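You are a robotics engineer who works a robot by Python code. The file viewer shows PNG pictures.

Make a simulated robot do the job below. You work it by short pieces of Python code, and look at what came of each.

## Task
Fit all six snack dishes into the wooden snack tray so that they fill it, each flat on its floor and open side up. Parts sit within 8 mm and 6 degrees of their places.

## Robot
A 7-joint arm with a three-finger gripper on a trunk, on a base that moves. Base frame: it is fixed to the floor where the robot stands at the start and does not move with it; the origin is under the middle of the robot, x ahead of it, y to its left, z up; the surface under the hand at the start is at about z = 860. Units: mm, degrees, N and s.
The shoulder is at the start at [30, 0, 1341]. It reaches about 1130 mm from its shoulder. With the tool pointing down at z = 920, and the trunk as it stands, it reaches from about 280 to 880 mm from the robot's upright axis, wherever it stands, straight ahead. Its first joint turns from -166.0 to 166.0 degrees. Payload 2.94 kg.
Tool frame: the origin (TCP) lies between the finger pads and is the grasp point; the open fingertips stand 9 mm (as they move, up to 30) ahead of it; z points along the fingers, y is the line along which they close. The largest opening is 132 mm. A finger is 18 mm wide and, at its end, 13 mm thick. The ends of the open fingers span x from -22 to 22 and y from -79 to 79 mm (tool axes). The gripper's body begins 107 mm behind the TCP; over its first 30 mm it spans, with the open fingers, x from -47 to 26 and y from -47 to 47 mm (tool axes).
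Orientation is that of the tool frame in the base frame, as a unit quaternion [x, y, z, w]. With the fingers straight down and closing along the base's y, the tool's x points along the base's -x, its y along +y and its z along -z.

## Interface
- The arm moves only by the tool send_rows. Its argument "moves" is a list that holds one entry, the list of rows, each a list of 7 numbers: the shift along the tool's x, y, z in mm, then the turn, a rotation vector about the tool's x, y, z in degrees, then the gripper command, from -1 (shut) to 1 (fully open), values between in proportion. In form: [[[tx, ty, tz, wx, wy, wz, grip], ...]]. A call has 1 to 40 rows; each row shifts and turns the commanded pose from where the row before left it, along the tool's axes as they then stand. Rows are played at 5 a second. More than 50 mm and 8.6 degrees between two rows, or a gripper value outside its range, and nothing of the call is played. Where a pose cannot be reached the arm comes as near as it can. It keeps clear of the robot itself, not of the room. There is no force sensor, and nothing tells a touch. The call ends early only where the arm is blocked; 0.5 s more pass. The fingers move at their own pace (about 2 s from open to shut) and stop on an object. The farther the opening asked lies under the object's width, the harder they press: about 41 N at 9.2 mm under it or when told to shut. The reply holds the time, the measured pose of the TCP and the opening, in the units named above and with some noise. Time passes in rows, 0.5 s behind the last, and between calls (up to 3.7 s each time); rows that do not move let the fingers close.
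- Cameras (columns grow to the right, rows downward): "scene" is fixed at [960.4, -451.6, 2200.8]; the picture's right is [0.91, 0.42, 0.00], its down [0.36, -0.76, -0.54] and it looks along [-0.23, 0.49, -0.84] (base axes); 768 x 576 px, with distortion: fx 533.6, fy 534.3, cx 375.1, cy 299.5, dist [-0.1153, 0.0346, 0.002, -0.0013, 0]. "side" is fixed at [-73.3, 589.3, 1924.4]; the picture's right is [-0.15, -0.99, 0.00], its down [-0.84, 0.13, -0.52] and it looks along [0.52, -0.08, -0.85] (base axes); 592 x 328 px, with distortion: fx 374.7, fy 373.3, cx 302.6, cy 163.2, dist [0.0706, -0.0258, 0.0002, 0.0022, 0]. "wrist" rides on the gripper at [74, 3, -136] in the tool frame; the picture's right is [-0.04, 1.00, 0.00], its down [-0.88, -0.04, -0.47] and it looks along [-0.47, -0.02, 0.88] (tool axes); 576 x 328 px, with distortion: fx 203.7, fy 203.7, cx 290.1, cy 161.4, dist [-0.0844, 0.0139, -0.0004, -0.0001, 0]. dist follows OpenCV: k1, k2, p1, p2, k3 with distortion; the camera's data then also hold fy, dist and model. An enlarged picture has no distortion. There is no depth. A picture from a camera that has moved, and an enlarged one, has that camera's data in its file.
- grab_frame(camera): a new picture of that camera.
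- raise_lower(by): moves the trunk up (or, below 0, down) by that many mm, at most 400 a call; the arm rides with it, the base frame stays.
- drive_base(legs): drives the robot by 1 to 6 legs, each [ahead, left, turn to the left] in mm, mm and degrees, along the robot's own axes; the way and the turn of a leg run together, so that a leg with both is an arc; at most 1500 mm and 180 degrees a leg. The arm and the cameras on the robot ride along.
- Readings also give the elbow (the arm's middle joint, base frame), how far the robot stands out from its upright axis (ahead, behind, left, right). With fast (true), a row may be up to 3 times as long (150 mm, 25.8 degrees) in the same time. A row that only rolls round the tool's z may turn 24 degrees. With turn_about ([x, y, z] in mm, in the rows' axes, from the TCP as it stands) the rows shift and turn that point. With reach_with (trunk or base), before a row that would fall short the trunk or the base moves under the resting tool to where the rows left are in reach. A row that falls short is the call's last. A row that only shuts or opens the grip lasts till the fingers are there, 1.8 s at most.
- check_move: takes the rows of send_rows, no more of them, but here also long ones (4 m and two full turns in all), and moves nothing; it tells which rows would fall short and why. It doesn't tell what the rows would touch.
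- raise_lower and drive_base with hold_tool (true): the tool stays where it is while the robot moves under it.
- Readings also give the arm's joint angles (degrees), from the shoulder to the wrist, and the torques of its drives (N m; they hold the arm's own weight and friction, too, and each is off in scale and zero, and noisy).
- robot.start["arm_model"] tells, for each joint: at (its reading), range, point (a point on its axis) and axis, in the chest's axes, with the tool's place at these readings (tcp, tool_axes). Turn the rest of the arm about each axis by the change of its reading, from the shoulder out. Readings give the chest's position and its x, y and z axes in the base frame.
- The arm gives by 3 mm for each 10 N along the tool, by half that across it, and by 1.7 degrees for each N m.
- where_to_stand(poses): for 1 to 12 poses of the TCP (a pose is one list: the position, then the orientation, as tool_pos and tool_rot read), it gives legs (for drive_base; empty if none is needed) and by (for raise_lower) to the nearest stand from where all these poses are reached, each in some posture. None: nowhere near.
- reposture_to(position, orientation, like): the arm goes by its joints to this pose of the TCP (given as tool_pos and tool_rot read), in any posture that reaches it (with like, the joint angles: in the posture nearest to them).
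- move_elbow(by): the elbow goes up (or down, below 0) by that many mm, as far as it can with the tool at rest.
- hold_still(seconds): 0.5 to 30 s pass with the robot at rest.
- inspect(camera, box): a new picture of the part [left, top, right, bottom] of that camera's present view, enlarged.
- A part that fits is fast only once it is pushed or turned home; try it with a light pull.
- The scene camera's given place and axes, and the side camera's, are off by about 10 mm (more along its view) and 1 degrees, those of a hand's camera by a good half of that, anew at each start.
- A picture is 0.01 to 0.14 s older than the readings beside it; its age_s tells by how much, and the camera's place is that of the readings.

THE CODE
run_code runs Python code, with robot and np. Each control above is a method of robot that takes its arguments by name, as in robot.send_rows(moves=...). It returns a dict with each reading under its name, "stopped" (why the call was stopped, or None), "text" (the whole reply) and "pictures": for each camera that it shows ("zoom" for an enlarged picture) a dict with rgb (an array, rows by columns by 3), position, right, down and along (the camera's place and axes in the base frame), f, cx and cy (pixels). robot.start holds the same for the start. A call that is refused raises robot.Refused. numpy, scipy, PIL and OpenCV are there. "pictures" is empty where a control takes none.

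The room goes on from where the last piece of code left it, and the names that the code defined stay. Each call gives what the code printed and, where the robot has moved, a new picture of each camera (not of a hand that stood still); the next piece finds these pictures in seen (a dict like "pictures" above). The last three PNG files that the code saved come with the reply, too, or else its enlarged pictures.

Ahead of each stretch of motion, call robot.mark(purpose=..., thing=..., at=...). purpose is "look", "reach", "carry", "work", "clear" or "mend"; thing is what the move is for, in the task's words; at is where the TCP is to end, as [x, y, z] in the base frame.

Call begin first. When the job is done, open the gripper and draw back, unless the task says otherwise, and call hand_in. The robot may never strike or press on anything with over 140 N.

Request:
begin()

```text
The code runs in /workdir/runs/start0.
t: 0.0
tool_pos: [538.1, 43.2, 1189.8]
tool_rot: [0.0, 1.0, -0.001, 0.0]
width: 132.1
joint angles: [-4.9, 6.4, 27.5, 101.4, 0.0, 44.5, 4.9]
joint torques: [0.98, -18.23, -17.42, -8.79, 0.07, -0.22, 0.11]
elbow: [212.2, 15.3, 1727.4]
trunk travel left (down, up): [-405.0, 135.0]
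robot x, y, heading: [-1.0, 1.3, -0.0]
stands out: [593.0, 270.0, 304.0, 270.0]
chest position: [6.8, 1.7, 1340.5]
chest axes: [[1.0, 0.0, -0.0041], [0.0, 1.0, -0.0013], [0.0041, 0.0013, 1.0]]
at 0 s; pictures: scene, wrist, side
```

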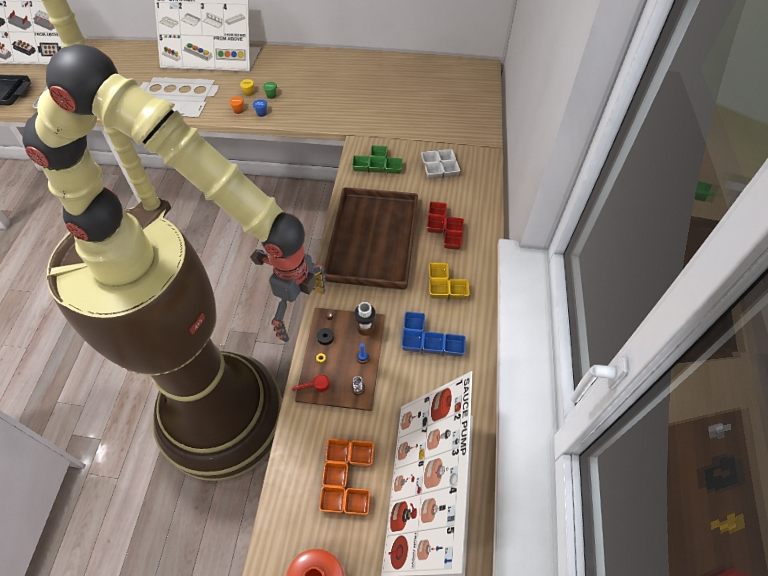

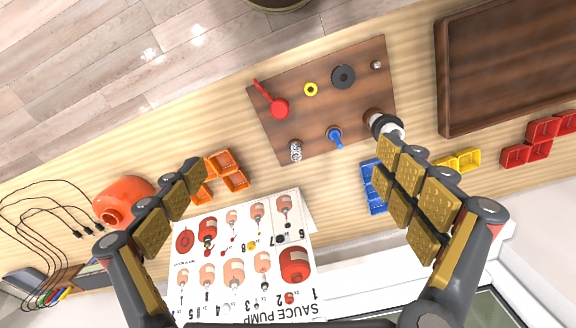

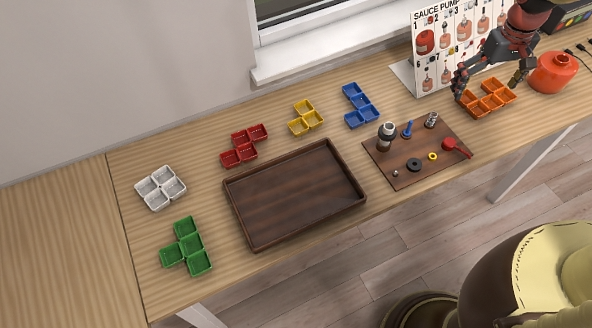

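```python
print(robot.start.keys())
for k,v in robot.start.items():
    if k not in('pictures','text'): print(k,v)
for k,p in robot.start['pictures'].items():
    print(k,{a:b for a,b in p.items() if a!='rgb'})
r=robot.inspect(camera='scene',box=[310,130,490,310])
print(r['text'])
Z1=r['pictures']['zoom']
print({a:b for a,b in Z1.items() if a!='rgb'},Z1['rgb'].shape)
r=robot.inspect(camera='side',box=[120,60,400,290])
Z2=r['pictures']['zoom']
print({a:b for a,b in Z2.items() if a!='rgb'},Z2['rgb'].shape)
```

```text
dict_keys(['stopped', 'text', 't', 'tool_pos', 'tool_rot', 'width', 'joint angles', 'joint torques', 'elbow', 'trunk travel left (down, up)', 'robot x, y, heading', 'stands out', 'chest position', 'chest axes', 'pictures', 'arm_model'])
stopped None
t 0.0
tool_pos [538.1, 43.2, 1189.8]
tool_rot [0.0, 1.0, -0.001, 0.0]
width 132.1
joint angles [-4.9, 6.4, 27.5, 101.4, 0.0, 44.5, 4.9]
joint torques [0.98, -18.23, -17.42, -8.79, 0.07, -0.22, 0.11]
elbow [212.2, 15.3, 1727.4]
trunk travel left (down, up) [-405.0, 135.0]
robot x, y, heading [-1.0, 1.3, -0.0]
stands out [593.0, 270.0, 304.0, 270.0]
chest position [6.8, 1.7, 1340.5]
chest axes [[1.0, 0.0, -0.0041], [0.0, 1.0, -0.0013], [0.0041, 0.0013, 1.0]]
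arm_model {'at': [-4.89, 6.36, 27.53, 101.39, 0.0, 44.54, 4.89], 'range': [[-164.0, 164.0], [-84.0, 118.0], [-26.0, 95.0], [2.0, 147.0], [-164.0, 164.0], [-115.0, 115.0], [-172.0, 172.0]], 'point': [[25.2, -1.5, -176.8], [24.5, -1.7, 1.2], [48.2, 0.1, 223.5], [206.2, 13.4, 386.6], [328.5, 24.0, 322.5], [526.1, 41.1, 123.9], [526.6, 41.2, 53.9]], 'axis': [[0.0041, 0.0013, -1.0], [-0.0852, 0.9964, 0.0009], [-0.0852, 0.9964, 0.0009], [-0.0852, 0.9964, 0.0009], [0.704, 0.0609, -0.7075], [-0.0853, 0.9964, 0.0009], [0.0074, 0.0015, -1.0]], 'slides': [False, False, False, False, False, False, False], 'tcp': [528.1, 41.5, -144.1], 'tool_axes': [[-1.0, -0.0001, -0.0074], [-0.0001, 1.0, 0.0015], [0.0074, 0.0015, -1.0]]}
scene {'position': array([ 960.4, -451.6, 2200.8]), 'right': array([0.9061, 0.423 , 0.    ]), 'down': array([ 0.3554, -0.7613, -0.5423]), 'along': array([-0.2294,  0.4914, -0.8402]), 'f': 533.6, 'cx': 375.1, 'cy': 299.5, 'fy': 534.3, 'dist': array([-0.1153,  0.0346,  0.002 , -0.0013,  0.    ]), 'model': 'radial', 'age_s': 0.019}
wrist {'position': array([ 465.6,   48.4, 1327.5]), 'right': array([ 0.0451,  0.999 , -0.0018]), 'down': array([ 0.8795, -0.0389,  0.4743]), 'along': array([ 0.4738, -0.023 , -0.8804]), 'f': 203.7, 'cx': 290.1, 'cy': 161.4, 'fy': 203.7, 'dist': array([-0.0844,  0.0139, -0.0004, -0.0001,  0.    ]), 'model': 'radial', 'age_s': 0.047}
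side {'position': array([ -73.3,  589.3, 1924.4]), 'right': array([-0.1541, -0.9881,  0.    ]), 'down': array([-0.8432,  0.1315, -0.5213]), 'along': array([ 0.5151, -0.0803, -0.8534]), 'f': 374.7, 'cx': 302.6, 'cy': 163.2, 'fy': 373.3, 'dist': array([ 0.0706, -0.0258,  0.0002,  0.0022,  0.    ]), 'model': 'radial', 'age_s': 0.025}
3.14 times; it has an f, cx and cy of its own
{'position': array([ 960.4, -451.6, 2200.8]), 'right': array([0.9061, 0.423 , 0.    ]), 'down': array([ 0.3554, -0.7613, -0.5423]), 'along': array([-0.2294,  0.4914, -0.8402]), 'f': 1678.0, 'cx': 303.3, 'cy': 542.9, 'age_s': 0.019} (576, 768, 3)
{'position': array([ -73.3,  589.3, 1924.4]), 'right': array([-0.1541, -0.9881,  0.    ]), 'down': array([-0.8432,  0.1315, -0.5213]), 'along': array([ 0.5151, -0.0803, -0.8534]), 'f': 536.3, 'cx': 355.8, 'cy': 147.4, 'age_s': 0.025} (328, 592, 3)
at 0 s; pictures: 002_zoom.png, 003_zoom.png
```

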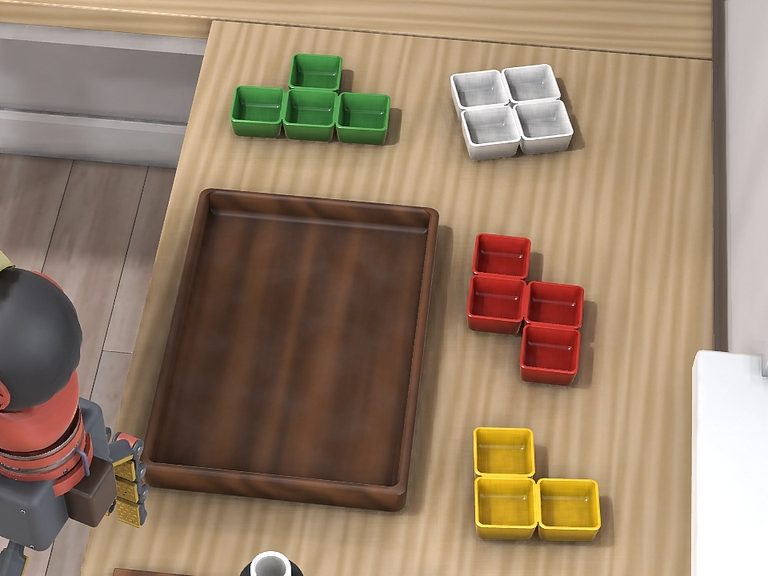

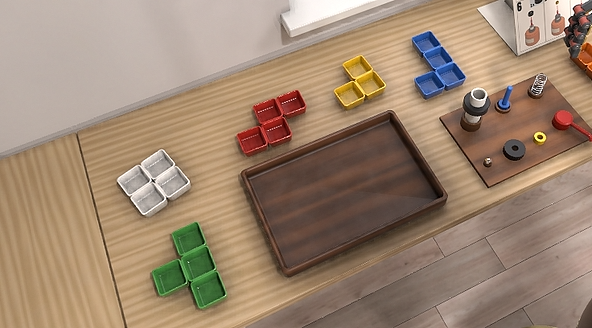

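```python
import cv2, pickle
from PIL import Image
from scipy.spatial.transform import Rotation as Rot
from scipy.optimize import least_squares
def proj(c,P):
    P=np.atleast_2d(P).astype(float)-c['position']
    x=P@c['right']/(P@c['along']); y=P@c['down']/(P@c['along'])
    if 'dist' in c:
        k1,k2,p1,p2,k3=c['dist']; r2=x*x+y*y; q=1+k1*r2+k2*r2**2+k3*r2**3
        x,y=x*q+2*p1*x*y+p2*(r2+2*x*x), y*q+p1*(r2+2*y*y)+2*p2*x*y
    return np.c_[c['cx']+c['f']*x,c['cy']+c.get('fy',c['f'])*y]
def ray(c,uv):
    uv=np.atleast_2d(uv).astype(float)
    if 'dist' in c:
        K=np.array([[c['f'],0,c['cx']],[0,c.get('fy',c['f']),c['cy']],[0,0,1]])
        n=cv2.undistortPointsIter(uv.reshape(-1,1,2),K,np.array(c['dist'],float),None,None,(cv2.TERM_CRITERIA_COUNT,100,0)).reshape(-1,2)
    else:
        n=(uv-[c['cx'],c['cy']])/c['f']
    return n[:,:1]*c['right']+n[:,1:]*c['down']+c['along']
def back(c,uv,z):
    d=ray(c,uv); t=(z-c['position'][2])/d[:,2]
    return c['position']+d*t[:,None]
def tri(c1,u1,c2,u2):
    A=np.zeros((3,3));b=np.zeros(3);L=[]
    for c,u in((c1,u1),(c2,u2)):
        d=ray(c,u)[0];d/=np.linalg.norm(d);M=np.eye(3)-np.outer(d,d);A+=M;b+=M@c['position'];L.append((M,c['position']))
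    p=np.linalg.solve(A,b)
    return p,np.linalg.norm(L[0][0]@(p-L[0][1]))*2
def zoom(cam,box):
    return robot.inspect(camera=cam,box=box)['pictures']['zoom']
np.set_printoptions(precision=1,suppress=True,linewidth=150)
ZS={}
ZS['sc_top']=zoom('scene',[340,120,468,216])
ZS['sc_mid']=zoom('scene',[380,195,500,305])
ZS['sc_blue']=zoom('scene',[370,270,498,366])
```

```text
at 0 s; pictures: 004_zoom.png, 005_zoom.png, 006_zoom.png
```

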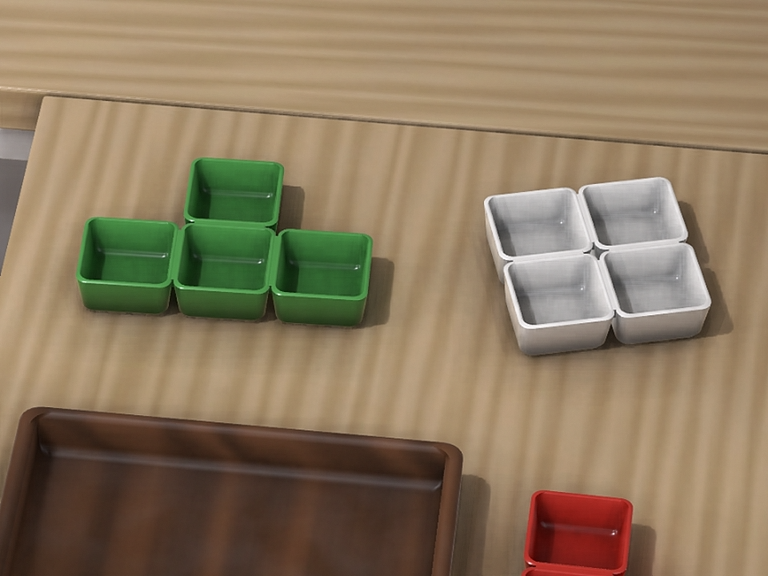

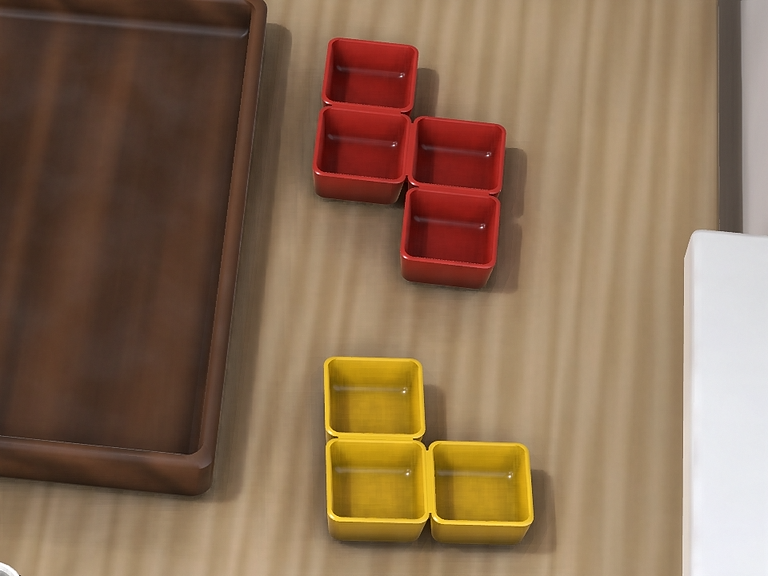

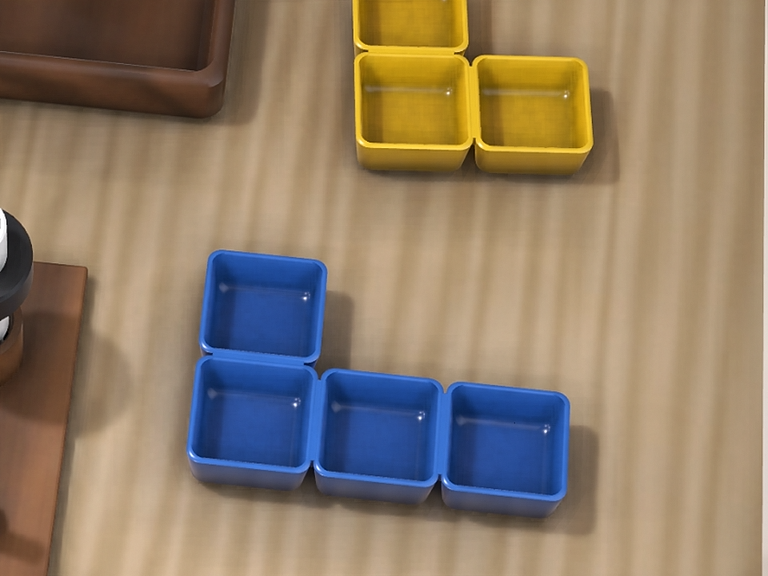

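```python
ZS['sc_or']=zoom('scene',[285,430,413,526])
ZS['sc_tray']=zoom('scene',[305,180,440,295])
ZS['sd_tray']=zoom('side',[205,130,385,258])
```

```text
at 0 s; pictures: 007_zoom.png, 008_zoom.png, 009_zoom.png
```

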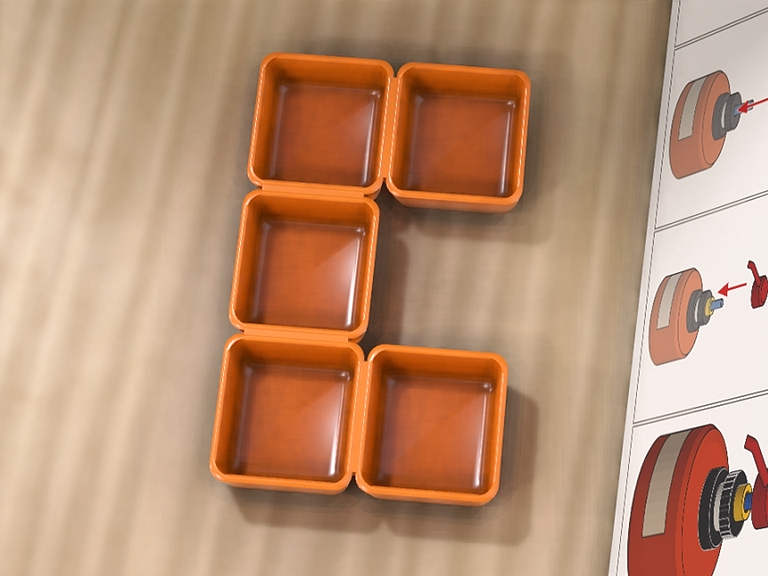

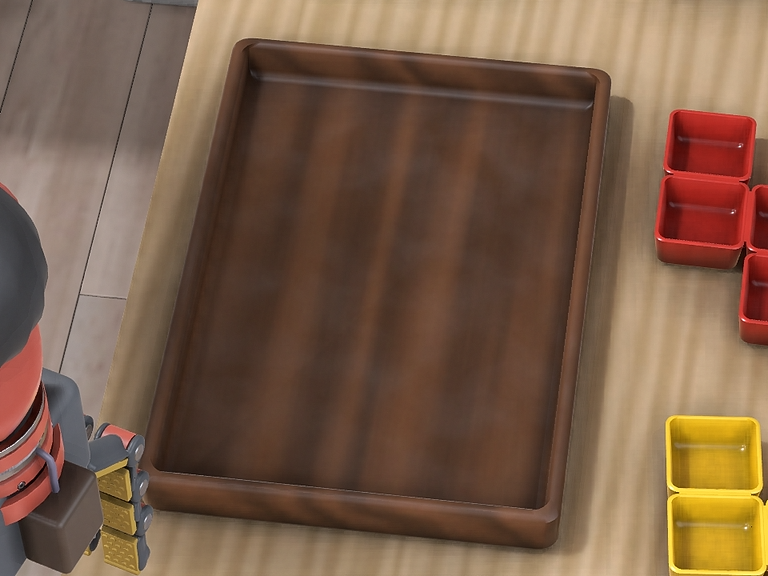

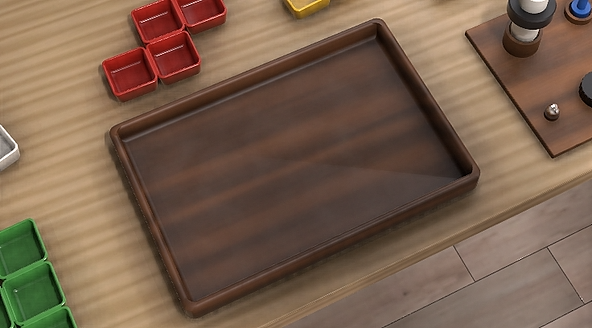

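```python
ZS['sd_gw']=zoom('side',[110,158,250,280])
ZS['sd_ryb']=zoom('side',[210,76,390,176])
ZS['sd_or']=zoom('side',[435,62,535,122])
```

```text
at 0 s; pictures: 010_zoom.png, 011_zoom.png, 012_zoom.png
```

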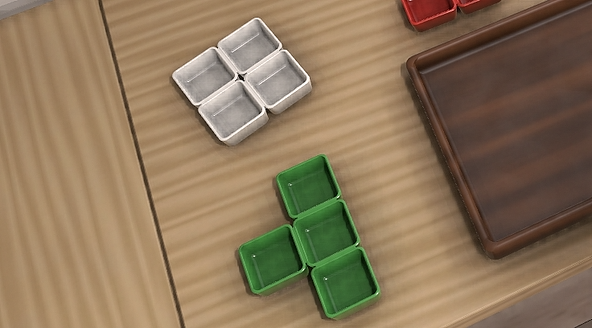

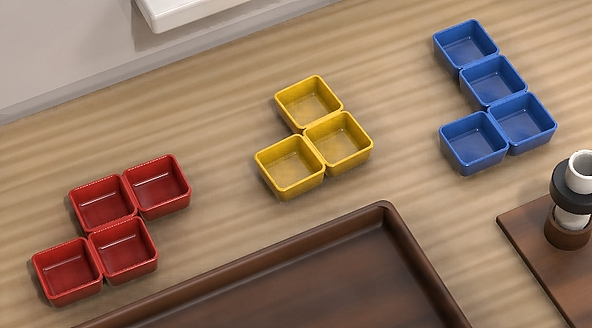

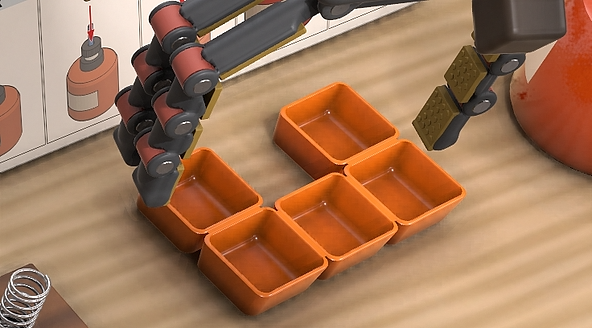

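```python
obs={
'G':[('sc_top',(128,252),'sd_gw',(346,280)),('sc_top',(226,258),'sd_gw',(327,231)),('sc_top',(323,264),'sd_gw',(308,184)),('sc_top',(235,191),'sd_gw',(272,257))],
'W':[('sc_top',(538,223),'sd_gw',(232,109)),('sc_top',(633,213),'sd_gw',(205,75)),('sc_top',(558,291),'sd_gw',(277,78)),('sc_top',(654,281),'sd_gw',(250,45))],
'R':[('sc_mid',(371,74),'sd_ryb',(66,268)),('sc_mid',(362,144),'sd_ryb',(123,247)),('sc_mid',(458,155),'sd_ryb',(103,204)),('sc_mid',(451,227),'sd_ryb',(158,183))],
'Y':[('sc_mid',(374,397),'sd_ryb',(290,162)),('sc_mid',(377,480),'sd_ryb',(339,138)),('sc_mid',(480,483),'sd_ryb',(309,102))],
'B':[('sc_blue',(264,304),'sd_ryb',(474,139)),('sc_blue',(253,413),'sd_ryb',(523,118)),('sc_blue',(379,425),'sd_ryb',(493,81)),('sc_blue',(506,439),'sd_ryb',(466,45))],
'O':[('sc_or',(458,132),'sd_or',(200,191)),('sc_or',(321,123),'sd_or',(265,250)),('sc_or',(305,262),'sd_or',(337,215)),('sc_or',(287,410),'sd_or',(405,181)),('sc_or',(432,423),'sd_or',(338,123))]}
for k,v in obs.items():
    for a,u,b,w in v:
        p,e=tri(ZS[a],u,ZS[b],w)
        print(k,p,round(e,1),back(ZS[a],u,890)[0],back(ZS[b],w,890)[0])
```

```text
G [292.9 837.5 864. ] 18.9 [309.9 822.2 890. ] [277.1 824.2 890. ]
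G [350.3 857.1 864.7] 19.0 [365.8 842.5 890. ] [333.2 843.4 890. ]
G [407.5 877.  865.9] 17.4 [420.9 862.6 890. ] [389.9 863.7 890. ]
G [330.1 915.5 863.5] 17.8 [346.1 898.2 890. ] [313.5 900.3 890. ]
W [514.4 964.5 867.1] 17.1 [525.1 950.5 890. ] [494.8 949.4 890. ]
W [564.7 998.  867.1] 16.4 [574.3 983.2 890. ] [544.  982.2 890. ]
W [547.5 913.7 867.7] 17.4 [557.7 901.  890. ] [527.2 899.9 890. ]
W [597.7 946.5 867.9] 16.6 [606.8 933.3 890. ] [576.6 932.2 890. ]
R [630.1 733.4 870.6] 20.1 [639.5 727.  890. ] [608.5 723.5 890. ]
R [646.4 674.4 871.8] 21.2 [655.7 670.1 890. ] [624.8 665.5 890. ]
R [704.3 691.2 871.4] 21.9 [713.1 687.  890. ] [680.8 681.7 890. ]
R [720.8 631.8 874.4] 22.9 [729.3 631.  890. ] [698.7 623.4 890. ]
Y [724.8 489.9 876.8] 23.1 [733.4 491.7 890. ] [704.5 483.8 890. ]
Y [747.7 433.5 878.9] 24.5 [756.3 437.6 890. ] [728.  427.5 890. ]
Y [802.6 457.3 878.2] 23.7 [810.6 460.6 890. ] [781.7 451.4 890. ]
B [724.4 291.2 879.5] 27.5 [734.5 297.  890. ] [704.5 285.8 890. ]
B [742.8 232.8 881.7] 27.8 [752.8 240.1 890. ] [724.3 227.3 890. ]
B [799.3 252.3 881.3] 27.0 [808.6 259.2 890. ] [780.  247.1 890. ]
B [856.1 270.  881.5] 27.2 [865.  277.3 890. ] [836.  264.7 890. ]
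O [ 751.  -118.9  885.7] 32.0 [ 762.9 -108.5  890. ] [ 735.3 -126.2  890. ]
O [ 695.7 -140.5  886.6] 32.8 [ 708.1 -129.8  890. ] [ 681. -149.  890.]
O [ 715.8 -196.4  888.5] 35.1 [ 728.7 -184.5  890. ] [ 701.8 -207.2  890. ]
O [ 736.2 -252.2  889.1] 35.5 [ 749.3 -240.2  890. ] [ 722.7 -263.7  890. ]
O [ 792.7 -231.2  888.1] 33.9 [ 805.  -219.7  890. ] [ 778.4 -241.   890. ]
at 0 s; pictures: none, as the robot has not moved
```

```python
ZS['w0_or']=zoom('wrist',[150,135,280,215])
ZS['w0_tray']=zoom('wrist',[400,0,576,180])
ZS['w0_mid']=zoom('wrist',[230,25,450,225])
```

```text
at 0 s; pictures: 013_zoom.png, 014_zoom.png, 015_zoom.png
```

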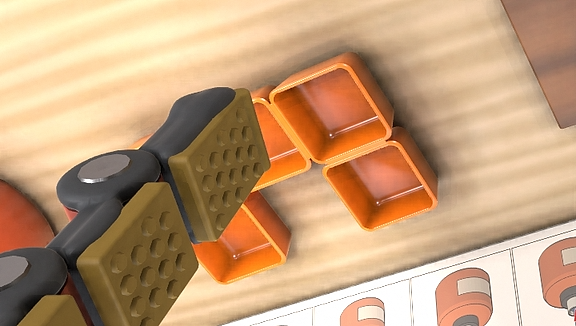

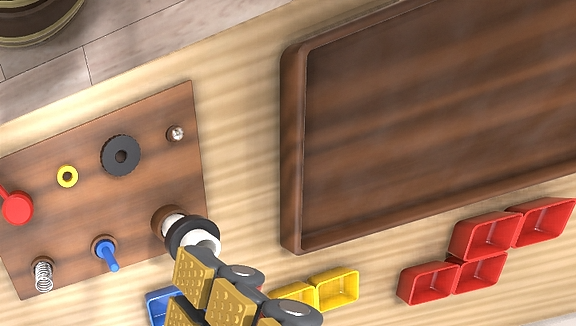

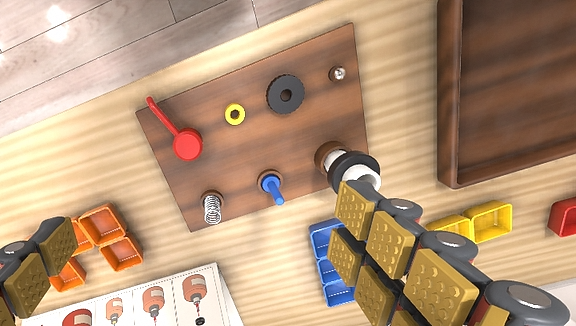

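```python
ZS['sc_grip']=zoom('scene',[230,240,358,346])
ZS['sd_grip']=zoom('side',[430,10,570,110])
ZS['w0_all']=zoom('wrist',[80,110,520,328])
```

```text
at 0 s; pictures: 016_zoom.png, 017_zoom.png, 018_zoom.png
```

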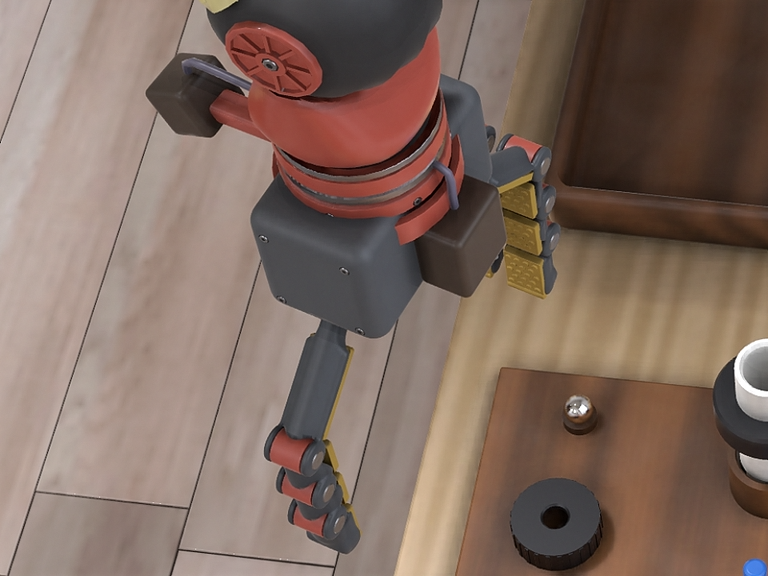

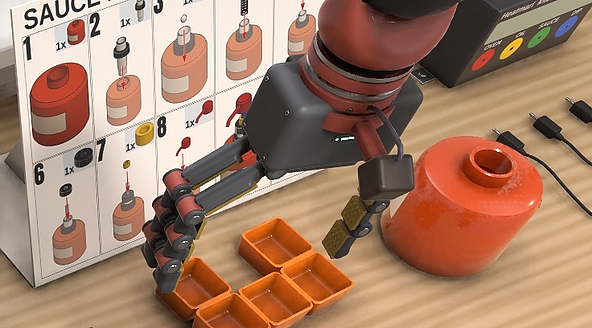

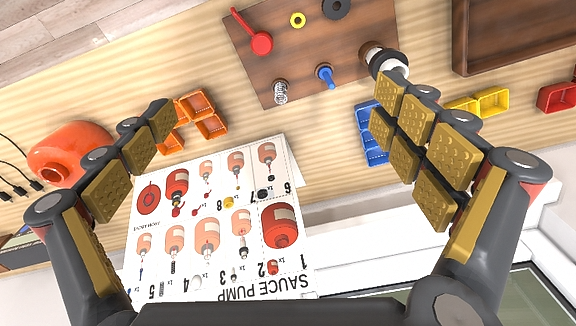

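```python
def rect(c,center,ang,z,size,res=0.25):
    w,h=int(size[0]/res),int(size[1]/res)
    a=np.radians(ang);ex=np.array([np.cos(a),np.sin(a),0]);ey=np.array([-np.sin(a),np.cos(a),0])
    U,V=np.meshgrid((np.arange(w)-w/2)*res,-(np.arange(h)-h/2)*res)
    P=np.array([center[0],center[1],z])+U.reshape(-1,1)*ex+V.reshape(-1,1)*ey
    uv=proj(c,P).astype(np.float32)
    return cv2.remap(np.ascontiguousarray(c['rgb']),uv[:,0].reshape(h,w),uv[:,1].reshape(h,w),cv2.INTER_CUBIC)
def grid(im,res,step=10):
    im=im.copy();h,w=im.shape[:2]
    for k in range(-40,41):
        x=int(round(w/2+k*step/res));y=int(round(h/2+k*step/res))
        L=12 if k%5 else 25
        if 0<=x<w: im[:L,x]=(255,255,255);im[-L:,x]=(255,255,255)
        if 0<=y<h: im[y,:L]=(255,255,255);im[y,-L:]=(255,255,255)
    return im
im=rect(ZS['sc_or'],(756.5,-174),20.7,890,(160,200),0.2)
Image.fromarray(grid(im,0.2)).save('a.png')
# wrist-based positions
print(back(ZS['w0_or'],[(330,111),(378,186)],890))
print(back(ZS['w0_tray'],[(493,235),(548,221),(481,270),(432,284),(339,288)],890))
```

```text
[[ 696.4 -128.7  890. ]
 [ 753.9 -108.4  890. ]]
[[638.6 683.  890. ]
 [621.5 745.7 890. ]
 [693.1 698.9 890. ]
 [713.7 639.1 890. ]
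 [714.5 501.4 890. ]]
at 0 s; pictures: a.png
```

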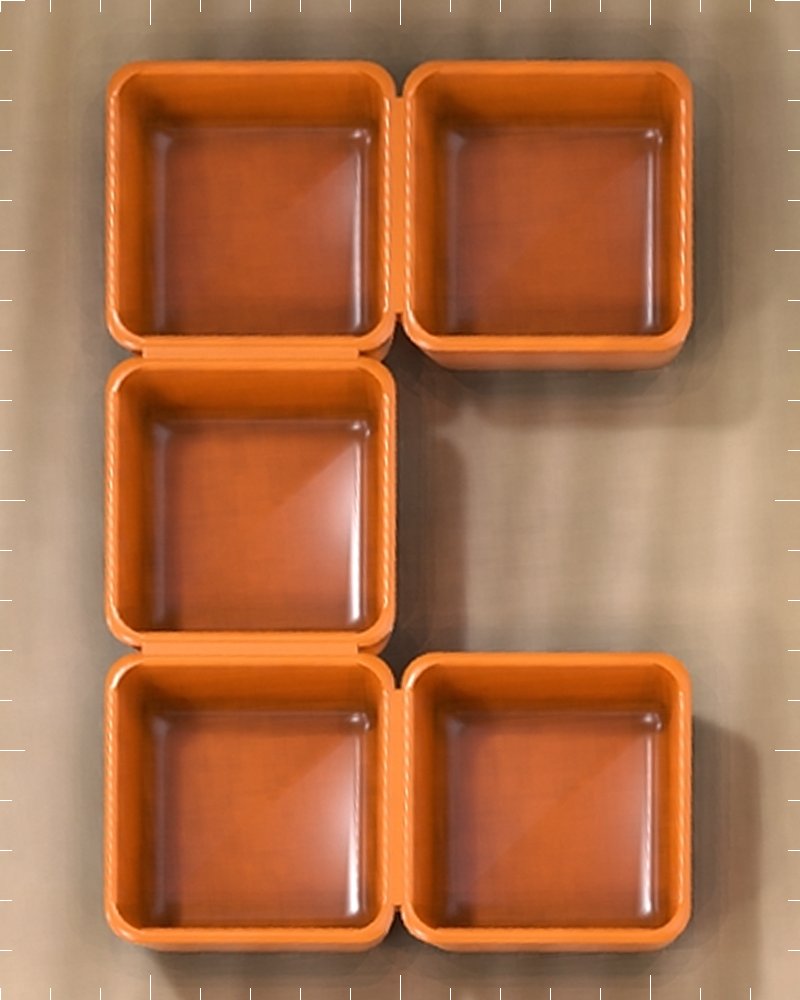

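```python
SH={'G':[(0,0),(1,0),(2,0),(1,1)],'W':[(0,1),(1,1),(0,0),(1,0)],'R':[(0,2),(0,1),(1,1),(1,0)],'Y':[(0,1),(0,0),(1,0)],'B':[(0,1),(0,0),(1,0),(2,0)],'O':[(1,2),(0,2),(0,1),(0,0),(1,0)]}
def rotc(cs,k):
    for _ in range(k): cs=[(-y,x) for x,y in cs]
    return cs
PL={}
for n,cs in SH.items():
    PL[n]=[];seenp=set()
    for k in (0,1,3,2):
        c=rotc(cs,k)
        for du in range(-4,8):
            for dv in range(-4,10):
                cc=[(x+du,y+dv) for x,y in c]
                if all(0<=x<4 and 0<=y<6 for x,y in cc) and frozenset(cc) not in seenp:
                    seenp.add(frozenset(cc));PL[n].append((k,du,dv,frozenset(cc)))
sols=[]
def rec(free,left,cur):
    if not left: sols.append(dict(cur));return
    c=min(free)
    for n in left:
        for p in PL[n]:
            if c in p[3] and p[3]<=free:
                rec(free-p[3],[m for m in left if m!=n],cur+[(n,p)])
rec(frozenset((x,y) for x in range(4) for y in range(6)),list(SH),[])
print(len(sols))
for i,s in enumerate(sols):
    print(i,{n:(p[0],p[1],p[2]) for n,p in s.items()},'turns',sum(min(p[0],4-p[0]) for p in s.values()))
    for y in range(5,-1,-1): print('   ',''.join(next(n for n,p in s.items() if (x,y) in p[3]) for x in range(4)))
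print(back(ZS['sc_tray'],[(248,44),(597,76),(546,512),(155,468)],890))
im=rect(ZS['sc_tray'],(522,590),18,890,(320,440),0.4)
Image.fromarray(grid(im,0.4)).save('a.png')
im=rect(ZS['sd_tray'],(490,585),18,890,(320,440),0.4)
Image.fromarray(grid(im,0.4)).save('b.png')
```

```text
2
0 {'W': (0, 0, 0), 'B': (2, 2, 2), 'O': (0, 0, 3), 'R': (1, 3, 4), 'Y': (1, 3, 0), 'G': (1, 3, 2)} turns 5
    OORR
    ORRG
    OOGG
    BBBG
    WWBY
    WWYY
1 {'R': (1, 2, 0), 'G': (3, 0, 3), 'Y': (3, 0, 5), 'B': (0, 1, 3), 'O': (2, 3, 2), 'W': (0, 2, 4)} turns 5
    YYWW
    YBWW
    GBBB
    GGOO
    GRRO
    RROO
[[321.  678.9 890. ]
 [547.6 751.9 890. ]
 [657.7 408.9 890. ]
 [429.5 338.3 890. ]]
at 0 s; pictures: a.png, b.png
```

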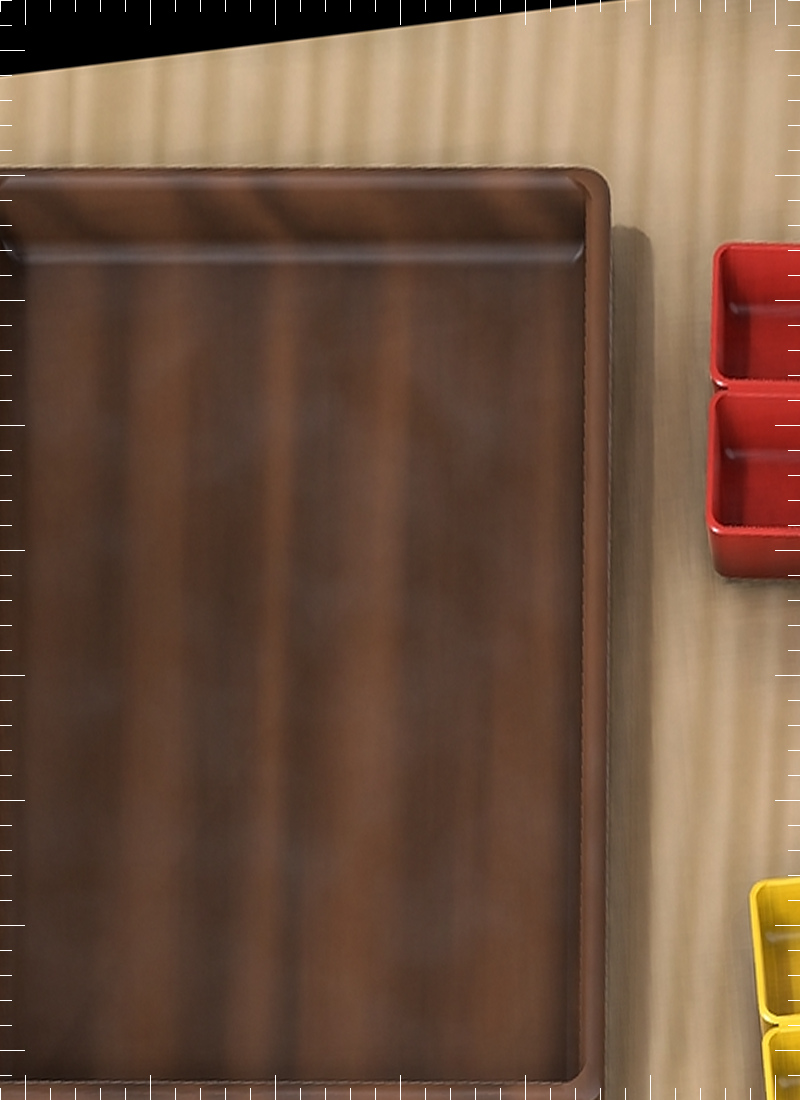

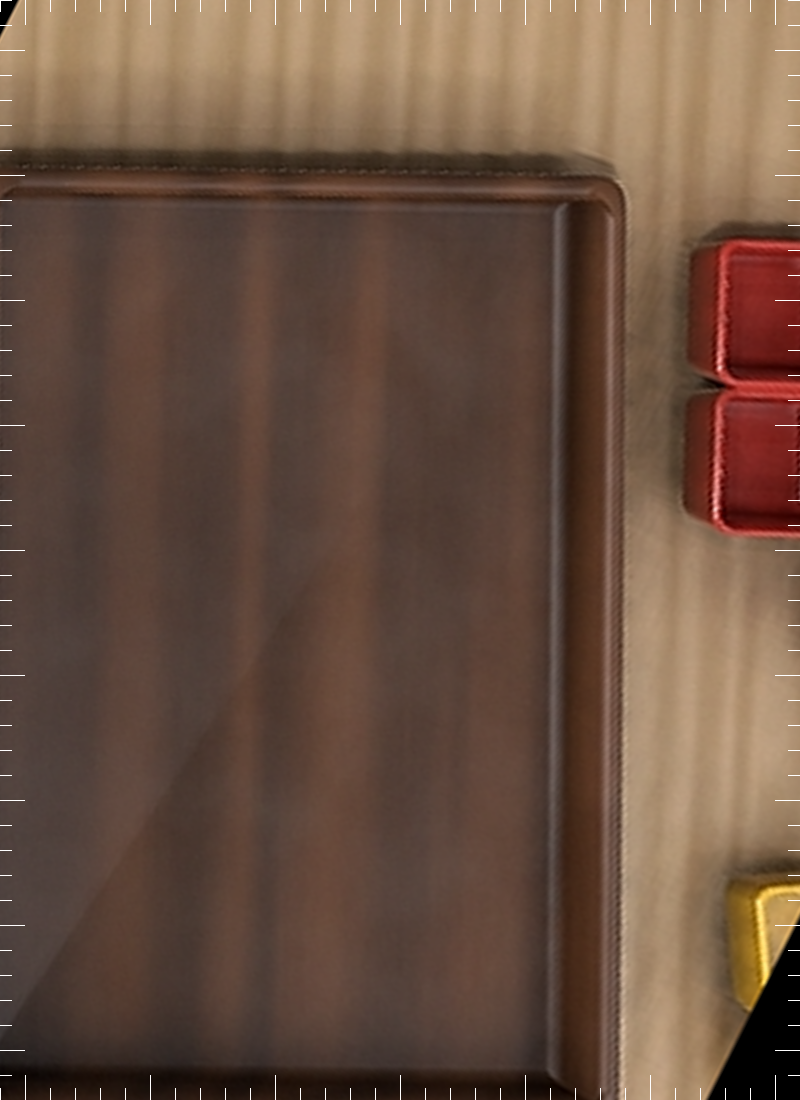

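```python
names=list(SH)
def R2(a):
    a=np.radians(a);return np.array([[np.cos(a),-np.sin(a)],[np.sin(a),np.cos(a)]])
def cam_adj(c,d):
    # d: shift (cam axes, mm), rotation (cam axes, deg)
    M=np.c_[c['right'],c['down'],c['along']]
    U,_,Vt=np.linalg.svd(M);M=U@Vt
    M2=M@Rot.from_rotvec(np.radians(d[3:6])).as_matrix()
    o=dict(c);o['position']=c['position']+M@d[:3];o['right'],o['down'],o['along']=M2.T
    return o
def camtype(k): return 'sc' if k.startswith('sc') else 'sd' if k.startswith('sd') else 'w'
pts=[]
for n,v in obs.items():
    for i,(a,u,b,w) in enumerate(v): pts+= [(a,n,i,u),(b,n,i,w)]
pts+=[('w0_or','O',1,(330,111)),('w0_or','O',0,(378,186)),('w0_tray','R',1,(493,235)),('w0_tray','R',0,(548,221)),('w0_tray','R',2,(481,270)),('w0_tray','R',3,(432,284)),('w0_tray','Y',0,(339,288))]
D0={'G':(300,830,20),'W':(548,905,33),'R':(665,615,16),'Y':(745,440,23),'B':(742,236,18),'O':(736,-245,21)}
def unpack(x):
    return dict(sc=x[0:6],sd=x[6:12],w=x[12:18]),{n:x[18+3*i:21+3*i] for i,n in enumerate(names)},x[36],x[37]
def res(x):
    C,D,p,z=unpack(x);r=[]
    for k,n,i,u in pts:
        c=cam_adj(ZS[k],C[camtype(k)])
        P=np.r_[D[n][:2]+R2(D[n][2])@(np.array(SH[n][i])*p),z]
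        r+=list((proj(c,P)[0]-u)/1.5)
    r+=list(C['sc']/[7,7,12,.7,.7,.7])+list(C['sd']/[7,7,12,.7,.7,.7])+list(C['w']/[3,3,5,.4,.4,.4])+[(z-892)/8]
    return np.array(r)
x0=np.r_[np.zeros(18),np.concatenate([D0[n] for n in names]),59.5,890]
s=least_squares(res,x0,loss='soft_l1');C,D,p,z=unpack(s.x)
np.set_printoptions(precision=2)
print(C,D,p,z,np.abs(s.fun).max(),np.std(s.fun))
```

```text
{'sc': array([ -1.55,  -2.44, -10.28,   0.33,  -0.33,   0.03]), 'sd': array([ 1.75,  1.3 ,  7.08,  0.6 , -0.9 , -0.03]), 'w': array([ 0.36,  0.15,  1.13, -0.08,  0.01,  0.2 ])} {'G': array([289.25, 836.33,  19.7 ]), 'W': array([540.08, 915.03,  33.48]), 'R': array([657.17, 623.51,  16.33]), 'Y': array([742.66, 444.84,  23.05]), 'B': array([739.45, 245.83,  18.1 ]), 'O': array([ 737.96, -239.33,   20.69])} 59.82944511169118 892.5954621942752 2.125203789386736 0.48115871763283835
at 0 s; pictures: none, as the robot has not moved
```

```python
from scipy.ndimage import map_coordinates, gaussian_filter1d
# rounded-rect sample: columns sx, sy (in -1..1 along straight part), nx, ny
def rr(ns=5,nc=2,nsy=None):
    o=[];nsy=nsy or ns
    for q in range(4):
        n_=nsy if q%2==0 else ns
        L=[(1,t,1,0) for t in np.linspace(-.9,.9,n_)]+[(1,1,np.cos(a),np.sin(a)) for a in np.linspace(0,np.pi/2,nc+2)[1:-1]]
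        M=R2(90*q)
        for l in L: o.append(np.r_[M@l[:2],M@l[2:]])
    return np.array(o)
RR=rr(); RRf=rr(2,6); RRf[:,:2]=np.sign(np.round(RRf[:,:2],6))
G0=dict(p=60.,a=29.3,b=26.,rt=7.,rb=6.,h=32.,zt=860.,ta=131.,tb=191.,tr=11.,th=30.,ta2=130.,tb2=190.)
def local_pts(n,S,g):
    # S rows: ci,cj,level,sx,sy,nx,ny
    lv=S[:,2]
    if n=='T':
        ax=np.where(lv==1,g['ta'],g['ta2']);ay=np.where(lv==1,g['tb'],g['tb2']);r=g['tr'];z=np.where(lv==1,g['th']-2,2.)
        return np.c_[S[:,3]*(ax-r)+S[:,5]*r,S[:,4]*(ay-r)+S[:,6]*r,z]
    a=np.where(lv==1,g['a'],g['b']);r=np.where(lv==1,g['rt'],g['rb']);z=np.where(lv==1,g['h']-0.7,1.)
    return np.c_[S[:,0]*g['p']+S[:,3]*(a-r)+S[:,5]*r,S[:,1]*g['p']+S[:,4]*(a-r)+S[:,6]*r,z]
def pose_T(d,z):
    T=np.eye(4);T[:2,:2]=R2(d[2]);T[:3,3]=[d[0],d[1],z];return T
def app(T,P): return np.atleast_2d(P)@T[:3,:3].T+T[:3,3]
def cells(n): return [(0,0)] if n=='T' else SH[n]
def mkS(c,lv,R): return np.c_[np.tile([c[0],c[1],lv],(len(R),1)),R]
def hulls(c,n,T,g):
    H=[]
    for ce in cells(n):
        P=app(T,local_pts(n,np.r_[mkS(ce,0,RRf),mkS(ce,1,RRf)],g))
        if ((P-c['position'])@c['along']).min()<20: continue
        H.append(cv2.convexHull(proj(c,P).astype(np.float32)))
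    return H
def feat(c):
    if 'feat' not in c:
        im=cv2.GaussianBlur(c['rgb'].astype(np.float32),(0,0),0.6)
        s=im.sum(2,keepdims=True)+30
        c['feat']=np.dstack([im/s*400,s[...,0]/3*0.25])
    return c['feat']
def sil(c0,c,n,T,g,Lmm=3.,occ=(),mask=None,thr=2.0):
    R=rr(30,2,45) if n=='T' else RR
    S=np.concatenate([mkS(ce,lv,R) for ce in cells(n) for lv in(0,1)])
    if n!='T':
        cs=set(SH[n]);keep=[not((round(s[0]+s[5]),round(s[1]+s[6])) in cs and abs(s[5]*s[6])<1e-6) for s in S];S=S[keep]
    P=app(T,local_pts(n,S,g));dep=(P-c['position'])@c['along'];ok=dep>30
    S,P,dep=S[ok],P[ok],dep[ok]
    if len(S)==0: return None
    tg=np.c_[-S[:,6],S[:,5],0*S[:,0]]@T[:3,:3].T;nr=np.c_[S[:,5],S[:,6],0*S[:,0]]@T[:3,:3].T
    uv=proj(c,P);t=proj(c,P+tg*.1)-uv;t/=np.linalg.norm(t,axis=1)[:,None];N=np.c_[t[:,1],-t[:,0]]
    N*=np.sign(((proj(c,P+nr*.1)-uv)*N).sum(1))[:,None]
    H=hulls(c,n,T,g)+list(occ);h,w=c0['rgb'].shape[:2];F=feat(c0);out=[]
    for i in range(len(S)):
        pm=c['f']/dep[i];L=max(2.5,Lmm*pm)
        if not(L+2<uv[i,0]<w-L-3 and L+2<uv[i,1]<h-L-3): continue
        if mask is not None and mask[int(uv[i,1]),int(uv[i,0])]: continue
        if any(cv2.pointPolygonTest(hh,tuple(map(float,uv[i]+N[i]*k)),False)>0 for hh in H for k in (0.25*pm+.1,L)): continue
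        ts=np.arange(-L-1,L+1.01,.25);q=uv[i]+ts[:,None]*N[i];tt=np.array([-N[i,1],N[i,0]])
        pr=np.mean([np.stack([map_coordinates(F[...,k],[q[:,1]+o*tt[1],q[:,0]+o*tt[0]],order=1) for k in range(4)],1) for o in(-1.5,0,1.5)],0)
        gr=np.linalg.norm(np.gradient(gaussian_filter1d(pr,2,axis=0),axis=0),axis=1)*4
        j=np.argmax(gr[3:-3])+3
        if j in(3,len(ts)-4) or gr[j]<thr: continue
        dj=0.5*(gr[j-1]-gr[j+1])/(gr[j-1]-2*gr[j]+gr[j+1]-1e-9)
        out.append(np.r_[S[i],uv[i]+(ts[j]+dj*.25)*N[i],N[i],pm])
    return np.array(out) if out else None
def overlay(c0,c,items,g,fn=None,M=(),sc=2):
    im=cv2.resize(c0['rgb'],None,fx=sc,fy=sc,interpolation=cv2.INTER_CUBIC)
    for n,T in items:
        for ce in cells(n):
            for lv,col in((1,(0,255,255)),(0,(255,0,255))):
                if lv==0 and n!='T': continue
                P=app(T,local_pts(n,mkS(ce,lv,RRf),g))
                if ((P-c['position'])@c['along']).min()<20: continue
                uv=(proj(c,P)+.5)*sc-.5
                cv2.polylines(im,[np.round(np.clip(uv,-5000,5000)*16).astype(np.int32)],True,col,1,cv2.LINE_AA,4)
    for m in M:
        for u in m[:,7:9]: cv2.circle(im,tuple(np.round(((u+.5)*sc-.5)*16).astype(int)),24,(255,255,255),-1,cv2.LINE_AA,4)
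    if fn: Image.fromarray(im).save(fn)
    return im
cs=cam_adj(ZS['sc_tray'],C['sc'])
q=back(cs,[(248,44),(597,76),(546,512),(155,468)],890);print(q,q.mean(0))
D['T']=np.r_[q.mean(0)[:2],17.7]
g=dict(G0)
for k,f in(('sc_tray','a.png'),('sd_tray','b.png'),('w0_tray','c.png')):
    c=cam_adj(ZS[k],C[camtype(k)])
    M=[m for m in (sil(ZS[k],c,n,pose_T(D[n],860),g,5) for n in D) if m is not None]
    overlay(ZS[k],c,[(n,pose_T(D[n],860)) for n in D],g,f,M)
```

```text
[[299.66 692.91 890.  ]
 [529.64 766.28 890.  ]
 [642.57 417.99 890.  ]
 [411.41 346.77 890.  ]] [470.82 555.99 890.  ]
at 0 s; pictures: a.png, b.png, c.png
```

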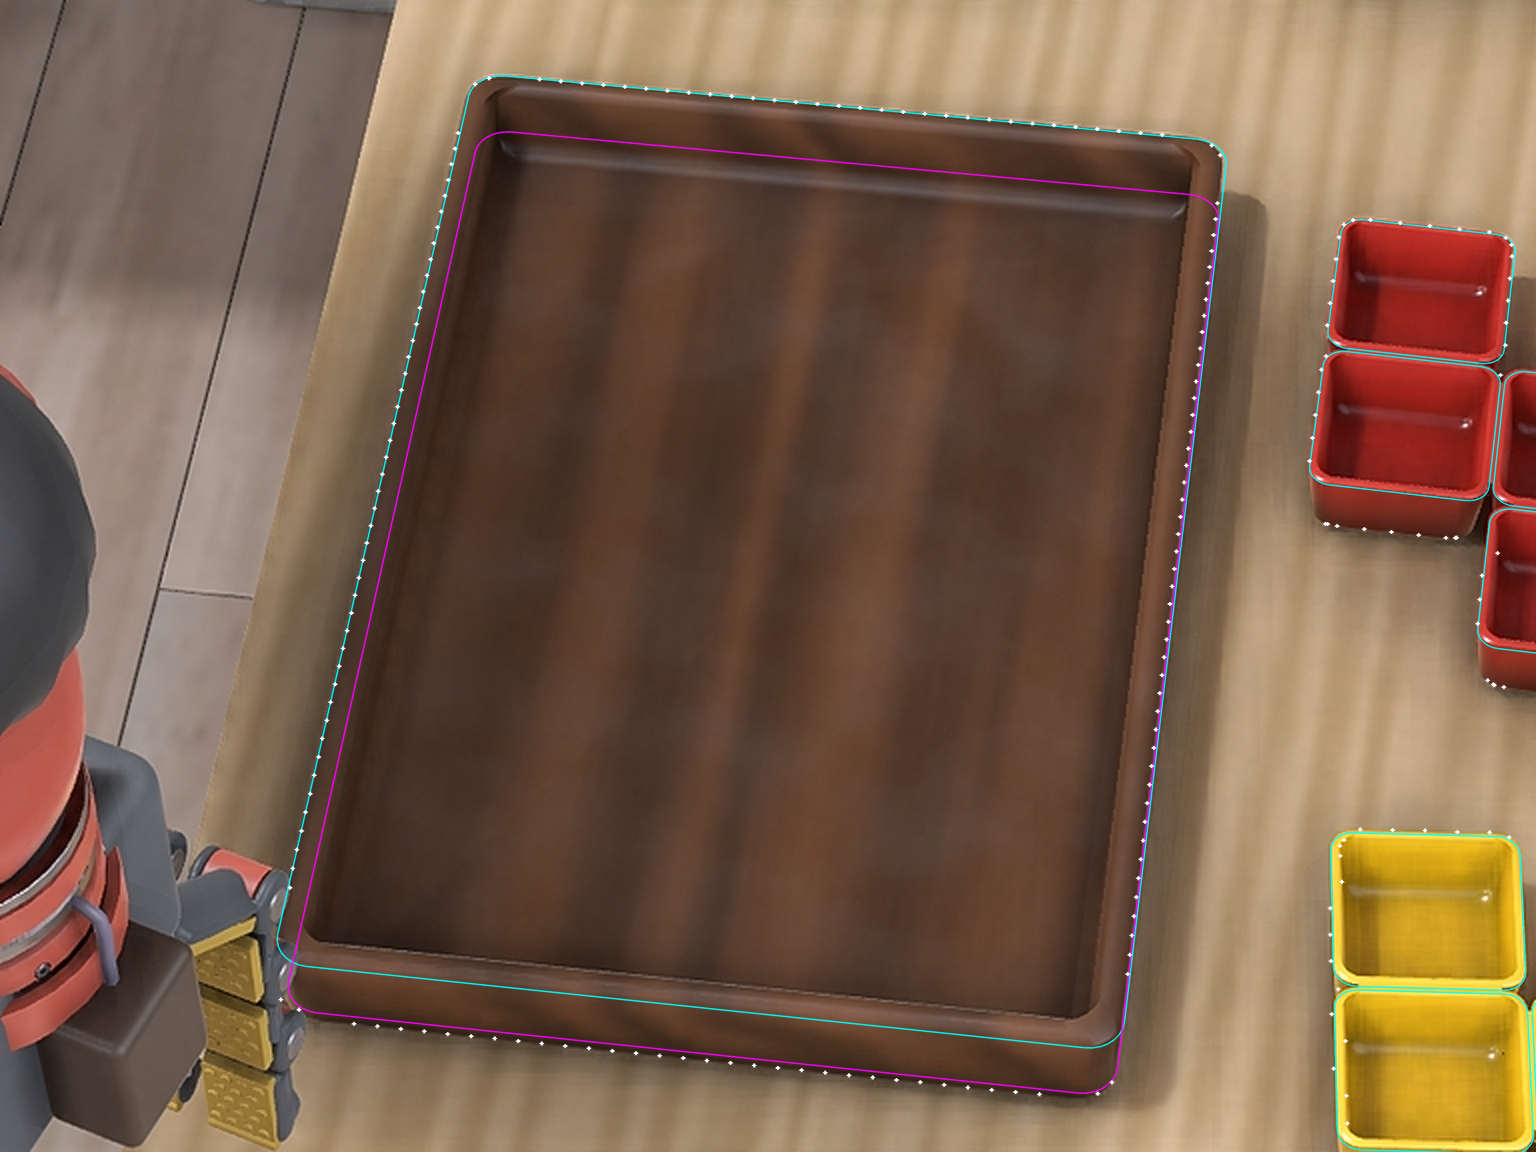

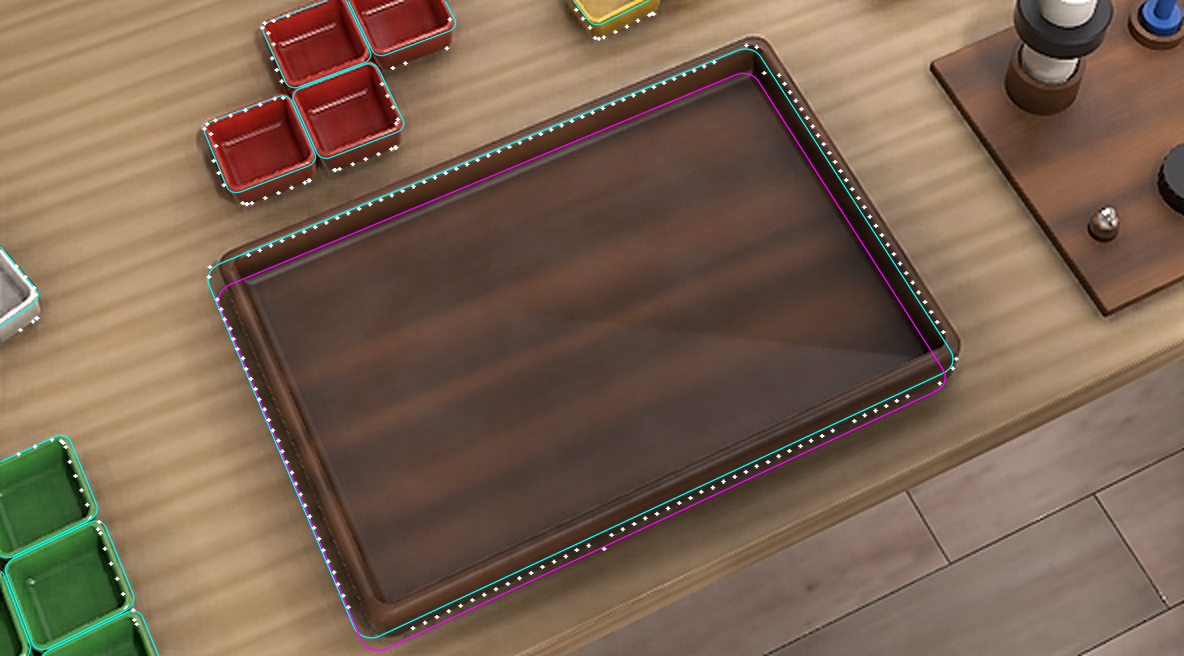

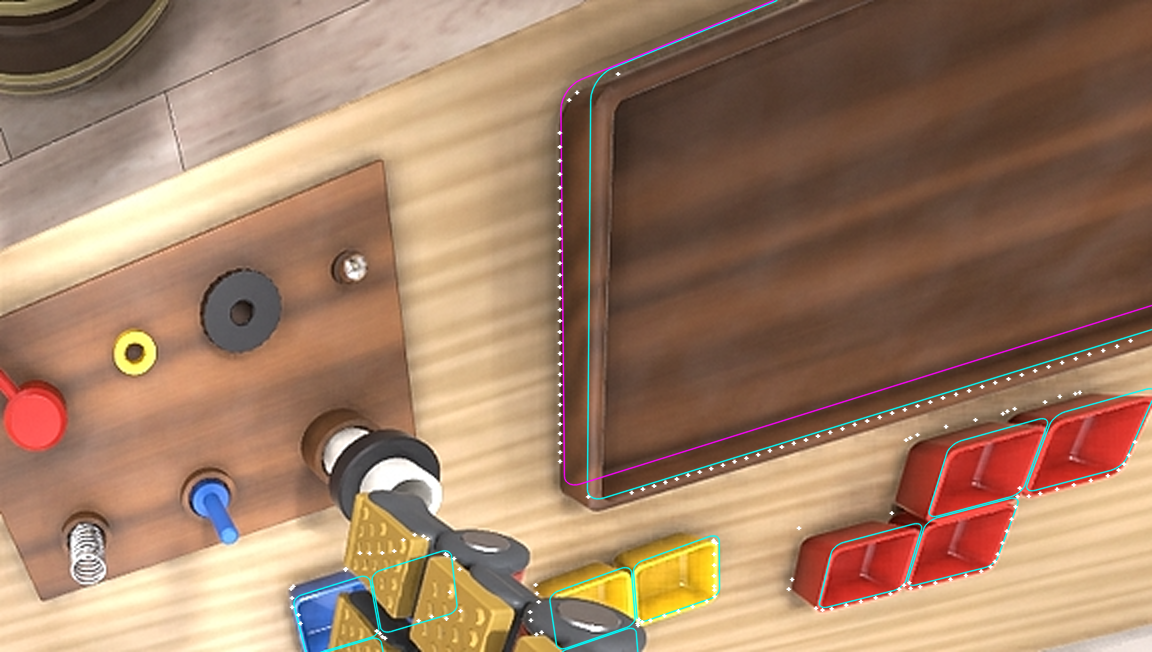

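```python
free=[[('sc_tray',(248,44)),('sd_tray',(191,301.5))],
[('sc_tray',(597,76)),('sd_tray',(114,130))],
[('sc_tray',(546,512)),('sd_tray',(378,23)),('w0_tray',(301,250))],
[('sc_tray',(155,468)),('sd_tray',(474,172.5)),('w0_tray',(308.5,49.5))],
[('sc_grip',(501,368)),('sd_tray',(553,156.5)),('w0_tray',(191,80)),('w0_mid',(353,22.5))],
[('sc_grip',(579,408)),('sd_tray',(552,110)),('w0_tray',(177,133)),('w0_mid',(340,73))],
[('sc_blue',(87.5,266.5)),('sd_tray',(465.5,33))],
[('sc_grip',(556,517)),('w0_tray',(120.5,156)),('w0_mid',(286,95))]]
def res2(x):
    r=list(res(x[:38]));C,D,p,z=unpack(x)
    for i,f in enumerate(free):
        for k,u in f: r+=list((proj(cam_adj(ZS[k],C[camtype(k)]),x[38+3*i:41+3*i])[0]-u)/1.5)
    return np.array(r)
x0=np.r_[s.x[:38],np.concatenate([back(ZS[f[0][0]],f[0][1],880)[0] for f in free])]
s2=least_squares(res2,x0,loss='soft_l1');C,D,p,z=unpack(s2.x)
print(C,D,p,z,np.abs(s2.fun).max(),np.std(s2.fun));FP=s2.x[38:].reshape(-1,3);print(FP)
print([np.linalg.norm(FP[i]-FP[(i+1)%4]) for i in range(4)])
```

```text
{'sc': array([-1.68, -2.71, -9.25,  0.38, -0.25, -0.02]), 'sd': array([-0.59, -1.69,  6.48,  0.53, -0.9 , -0.04]), 'w': array([-0.04, -0.44,  1.61, -0.23,  0.19,  0.12])} {'G': array([290.75, 838.73,  19.74]), 'W': array([541.43, 917.67,  33.49]), 'R': array([658.28, 626.03,  16.35]), 'Y': array([743.99, 447.17,  23.09]), 'B': array([740.79, 248.12,  18.12]), 'O': array([ 739.39, -237.  ,   20.78])} 59.78076487791876 893.471165298283 2.2725241419957456 0.5350823185087454
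[[306.35 685.95 901.22]
 [534.47 760.17 900.75]
 [646.02 415.   899.2 ]
 [416.11 343.9  899.03]
 [434.68 234.8  872.3 ]
 [490.5  222.64 886.67]
 [631.23 300.19 872.49]
 [513.64 153.59 895.65]]
[np.float64(239.89235194310567), np.float64(362.75261082230844), np.float64(240.64735310406095), np.float64(359.2342187823842)]
at 0 s; pictures: none, as the robot has not moved
```

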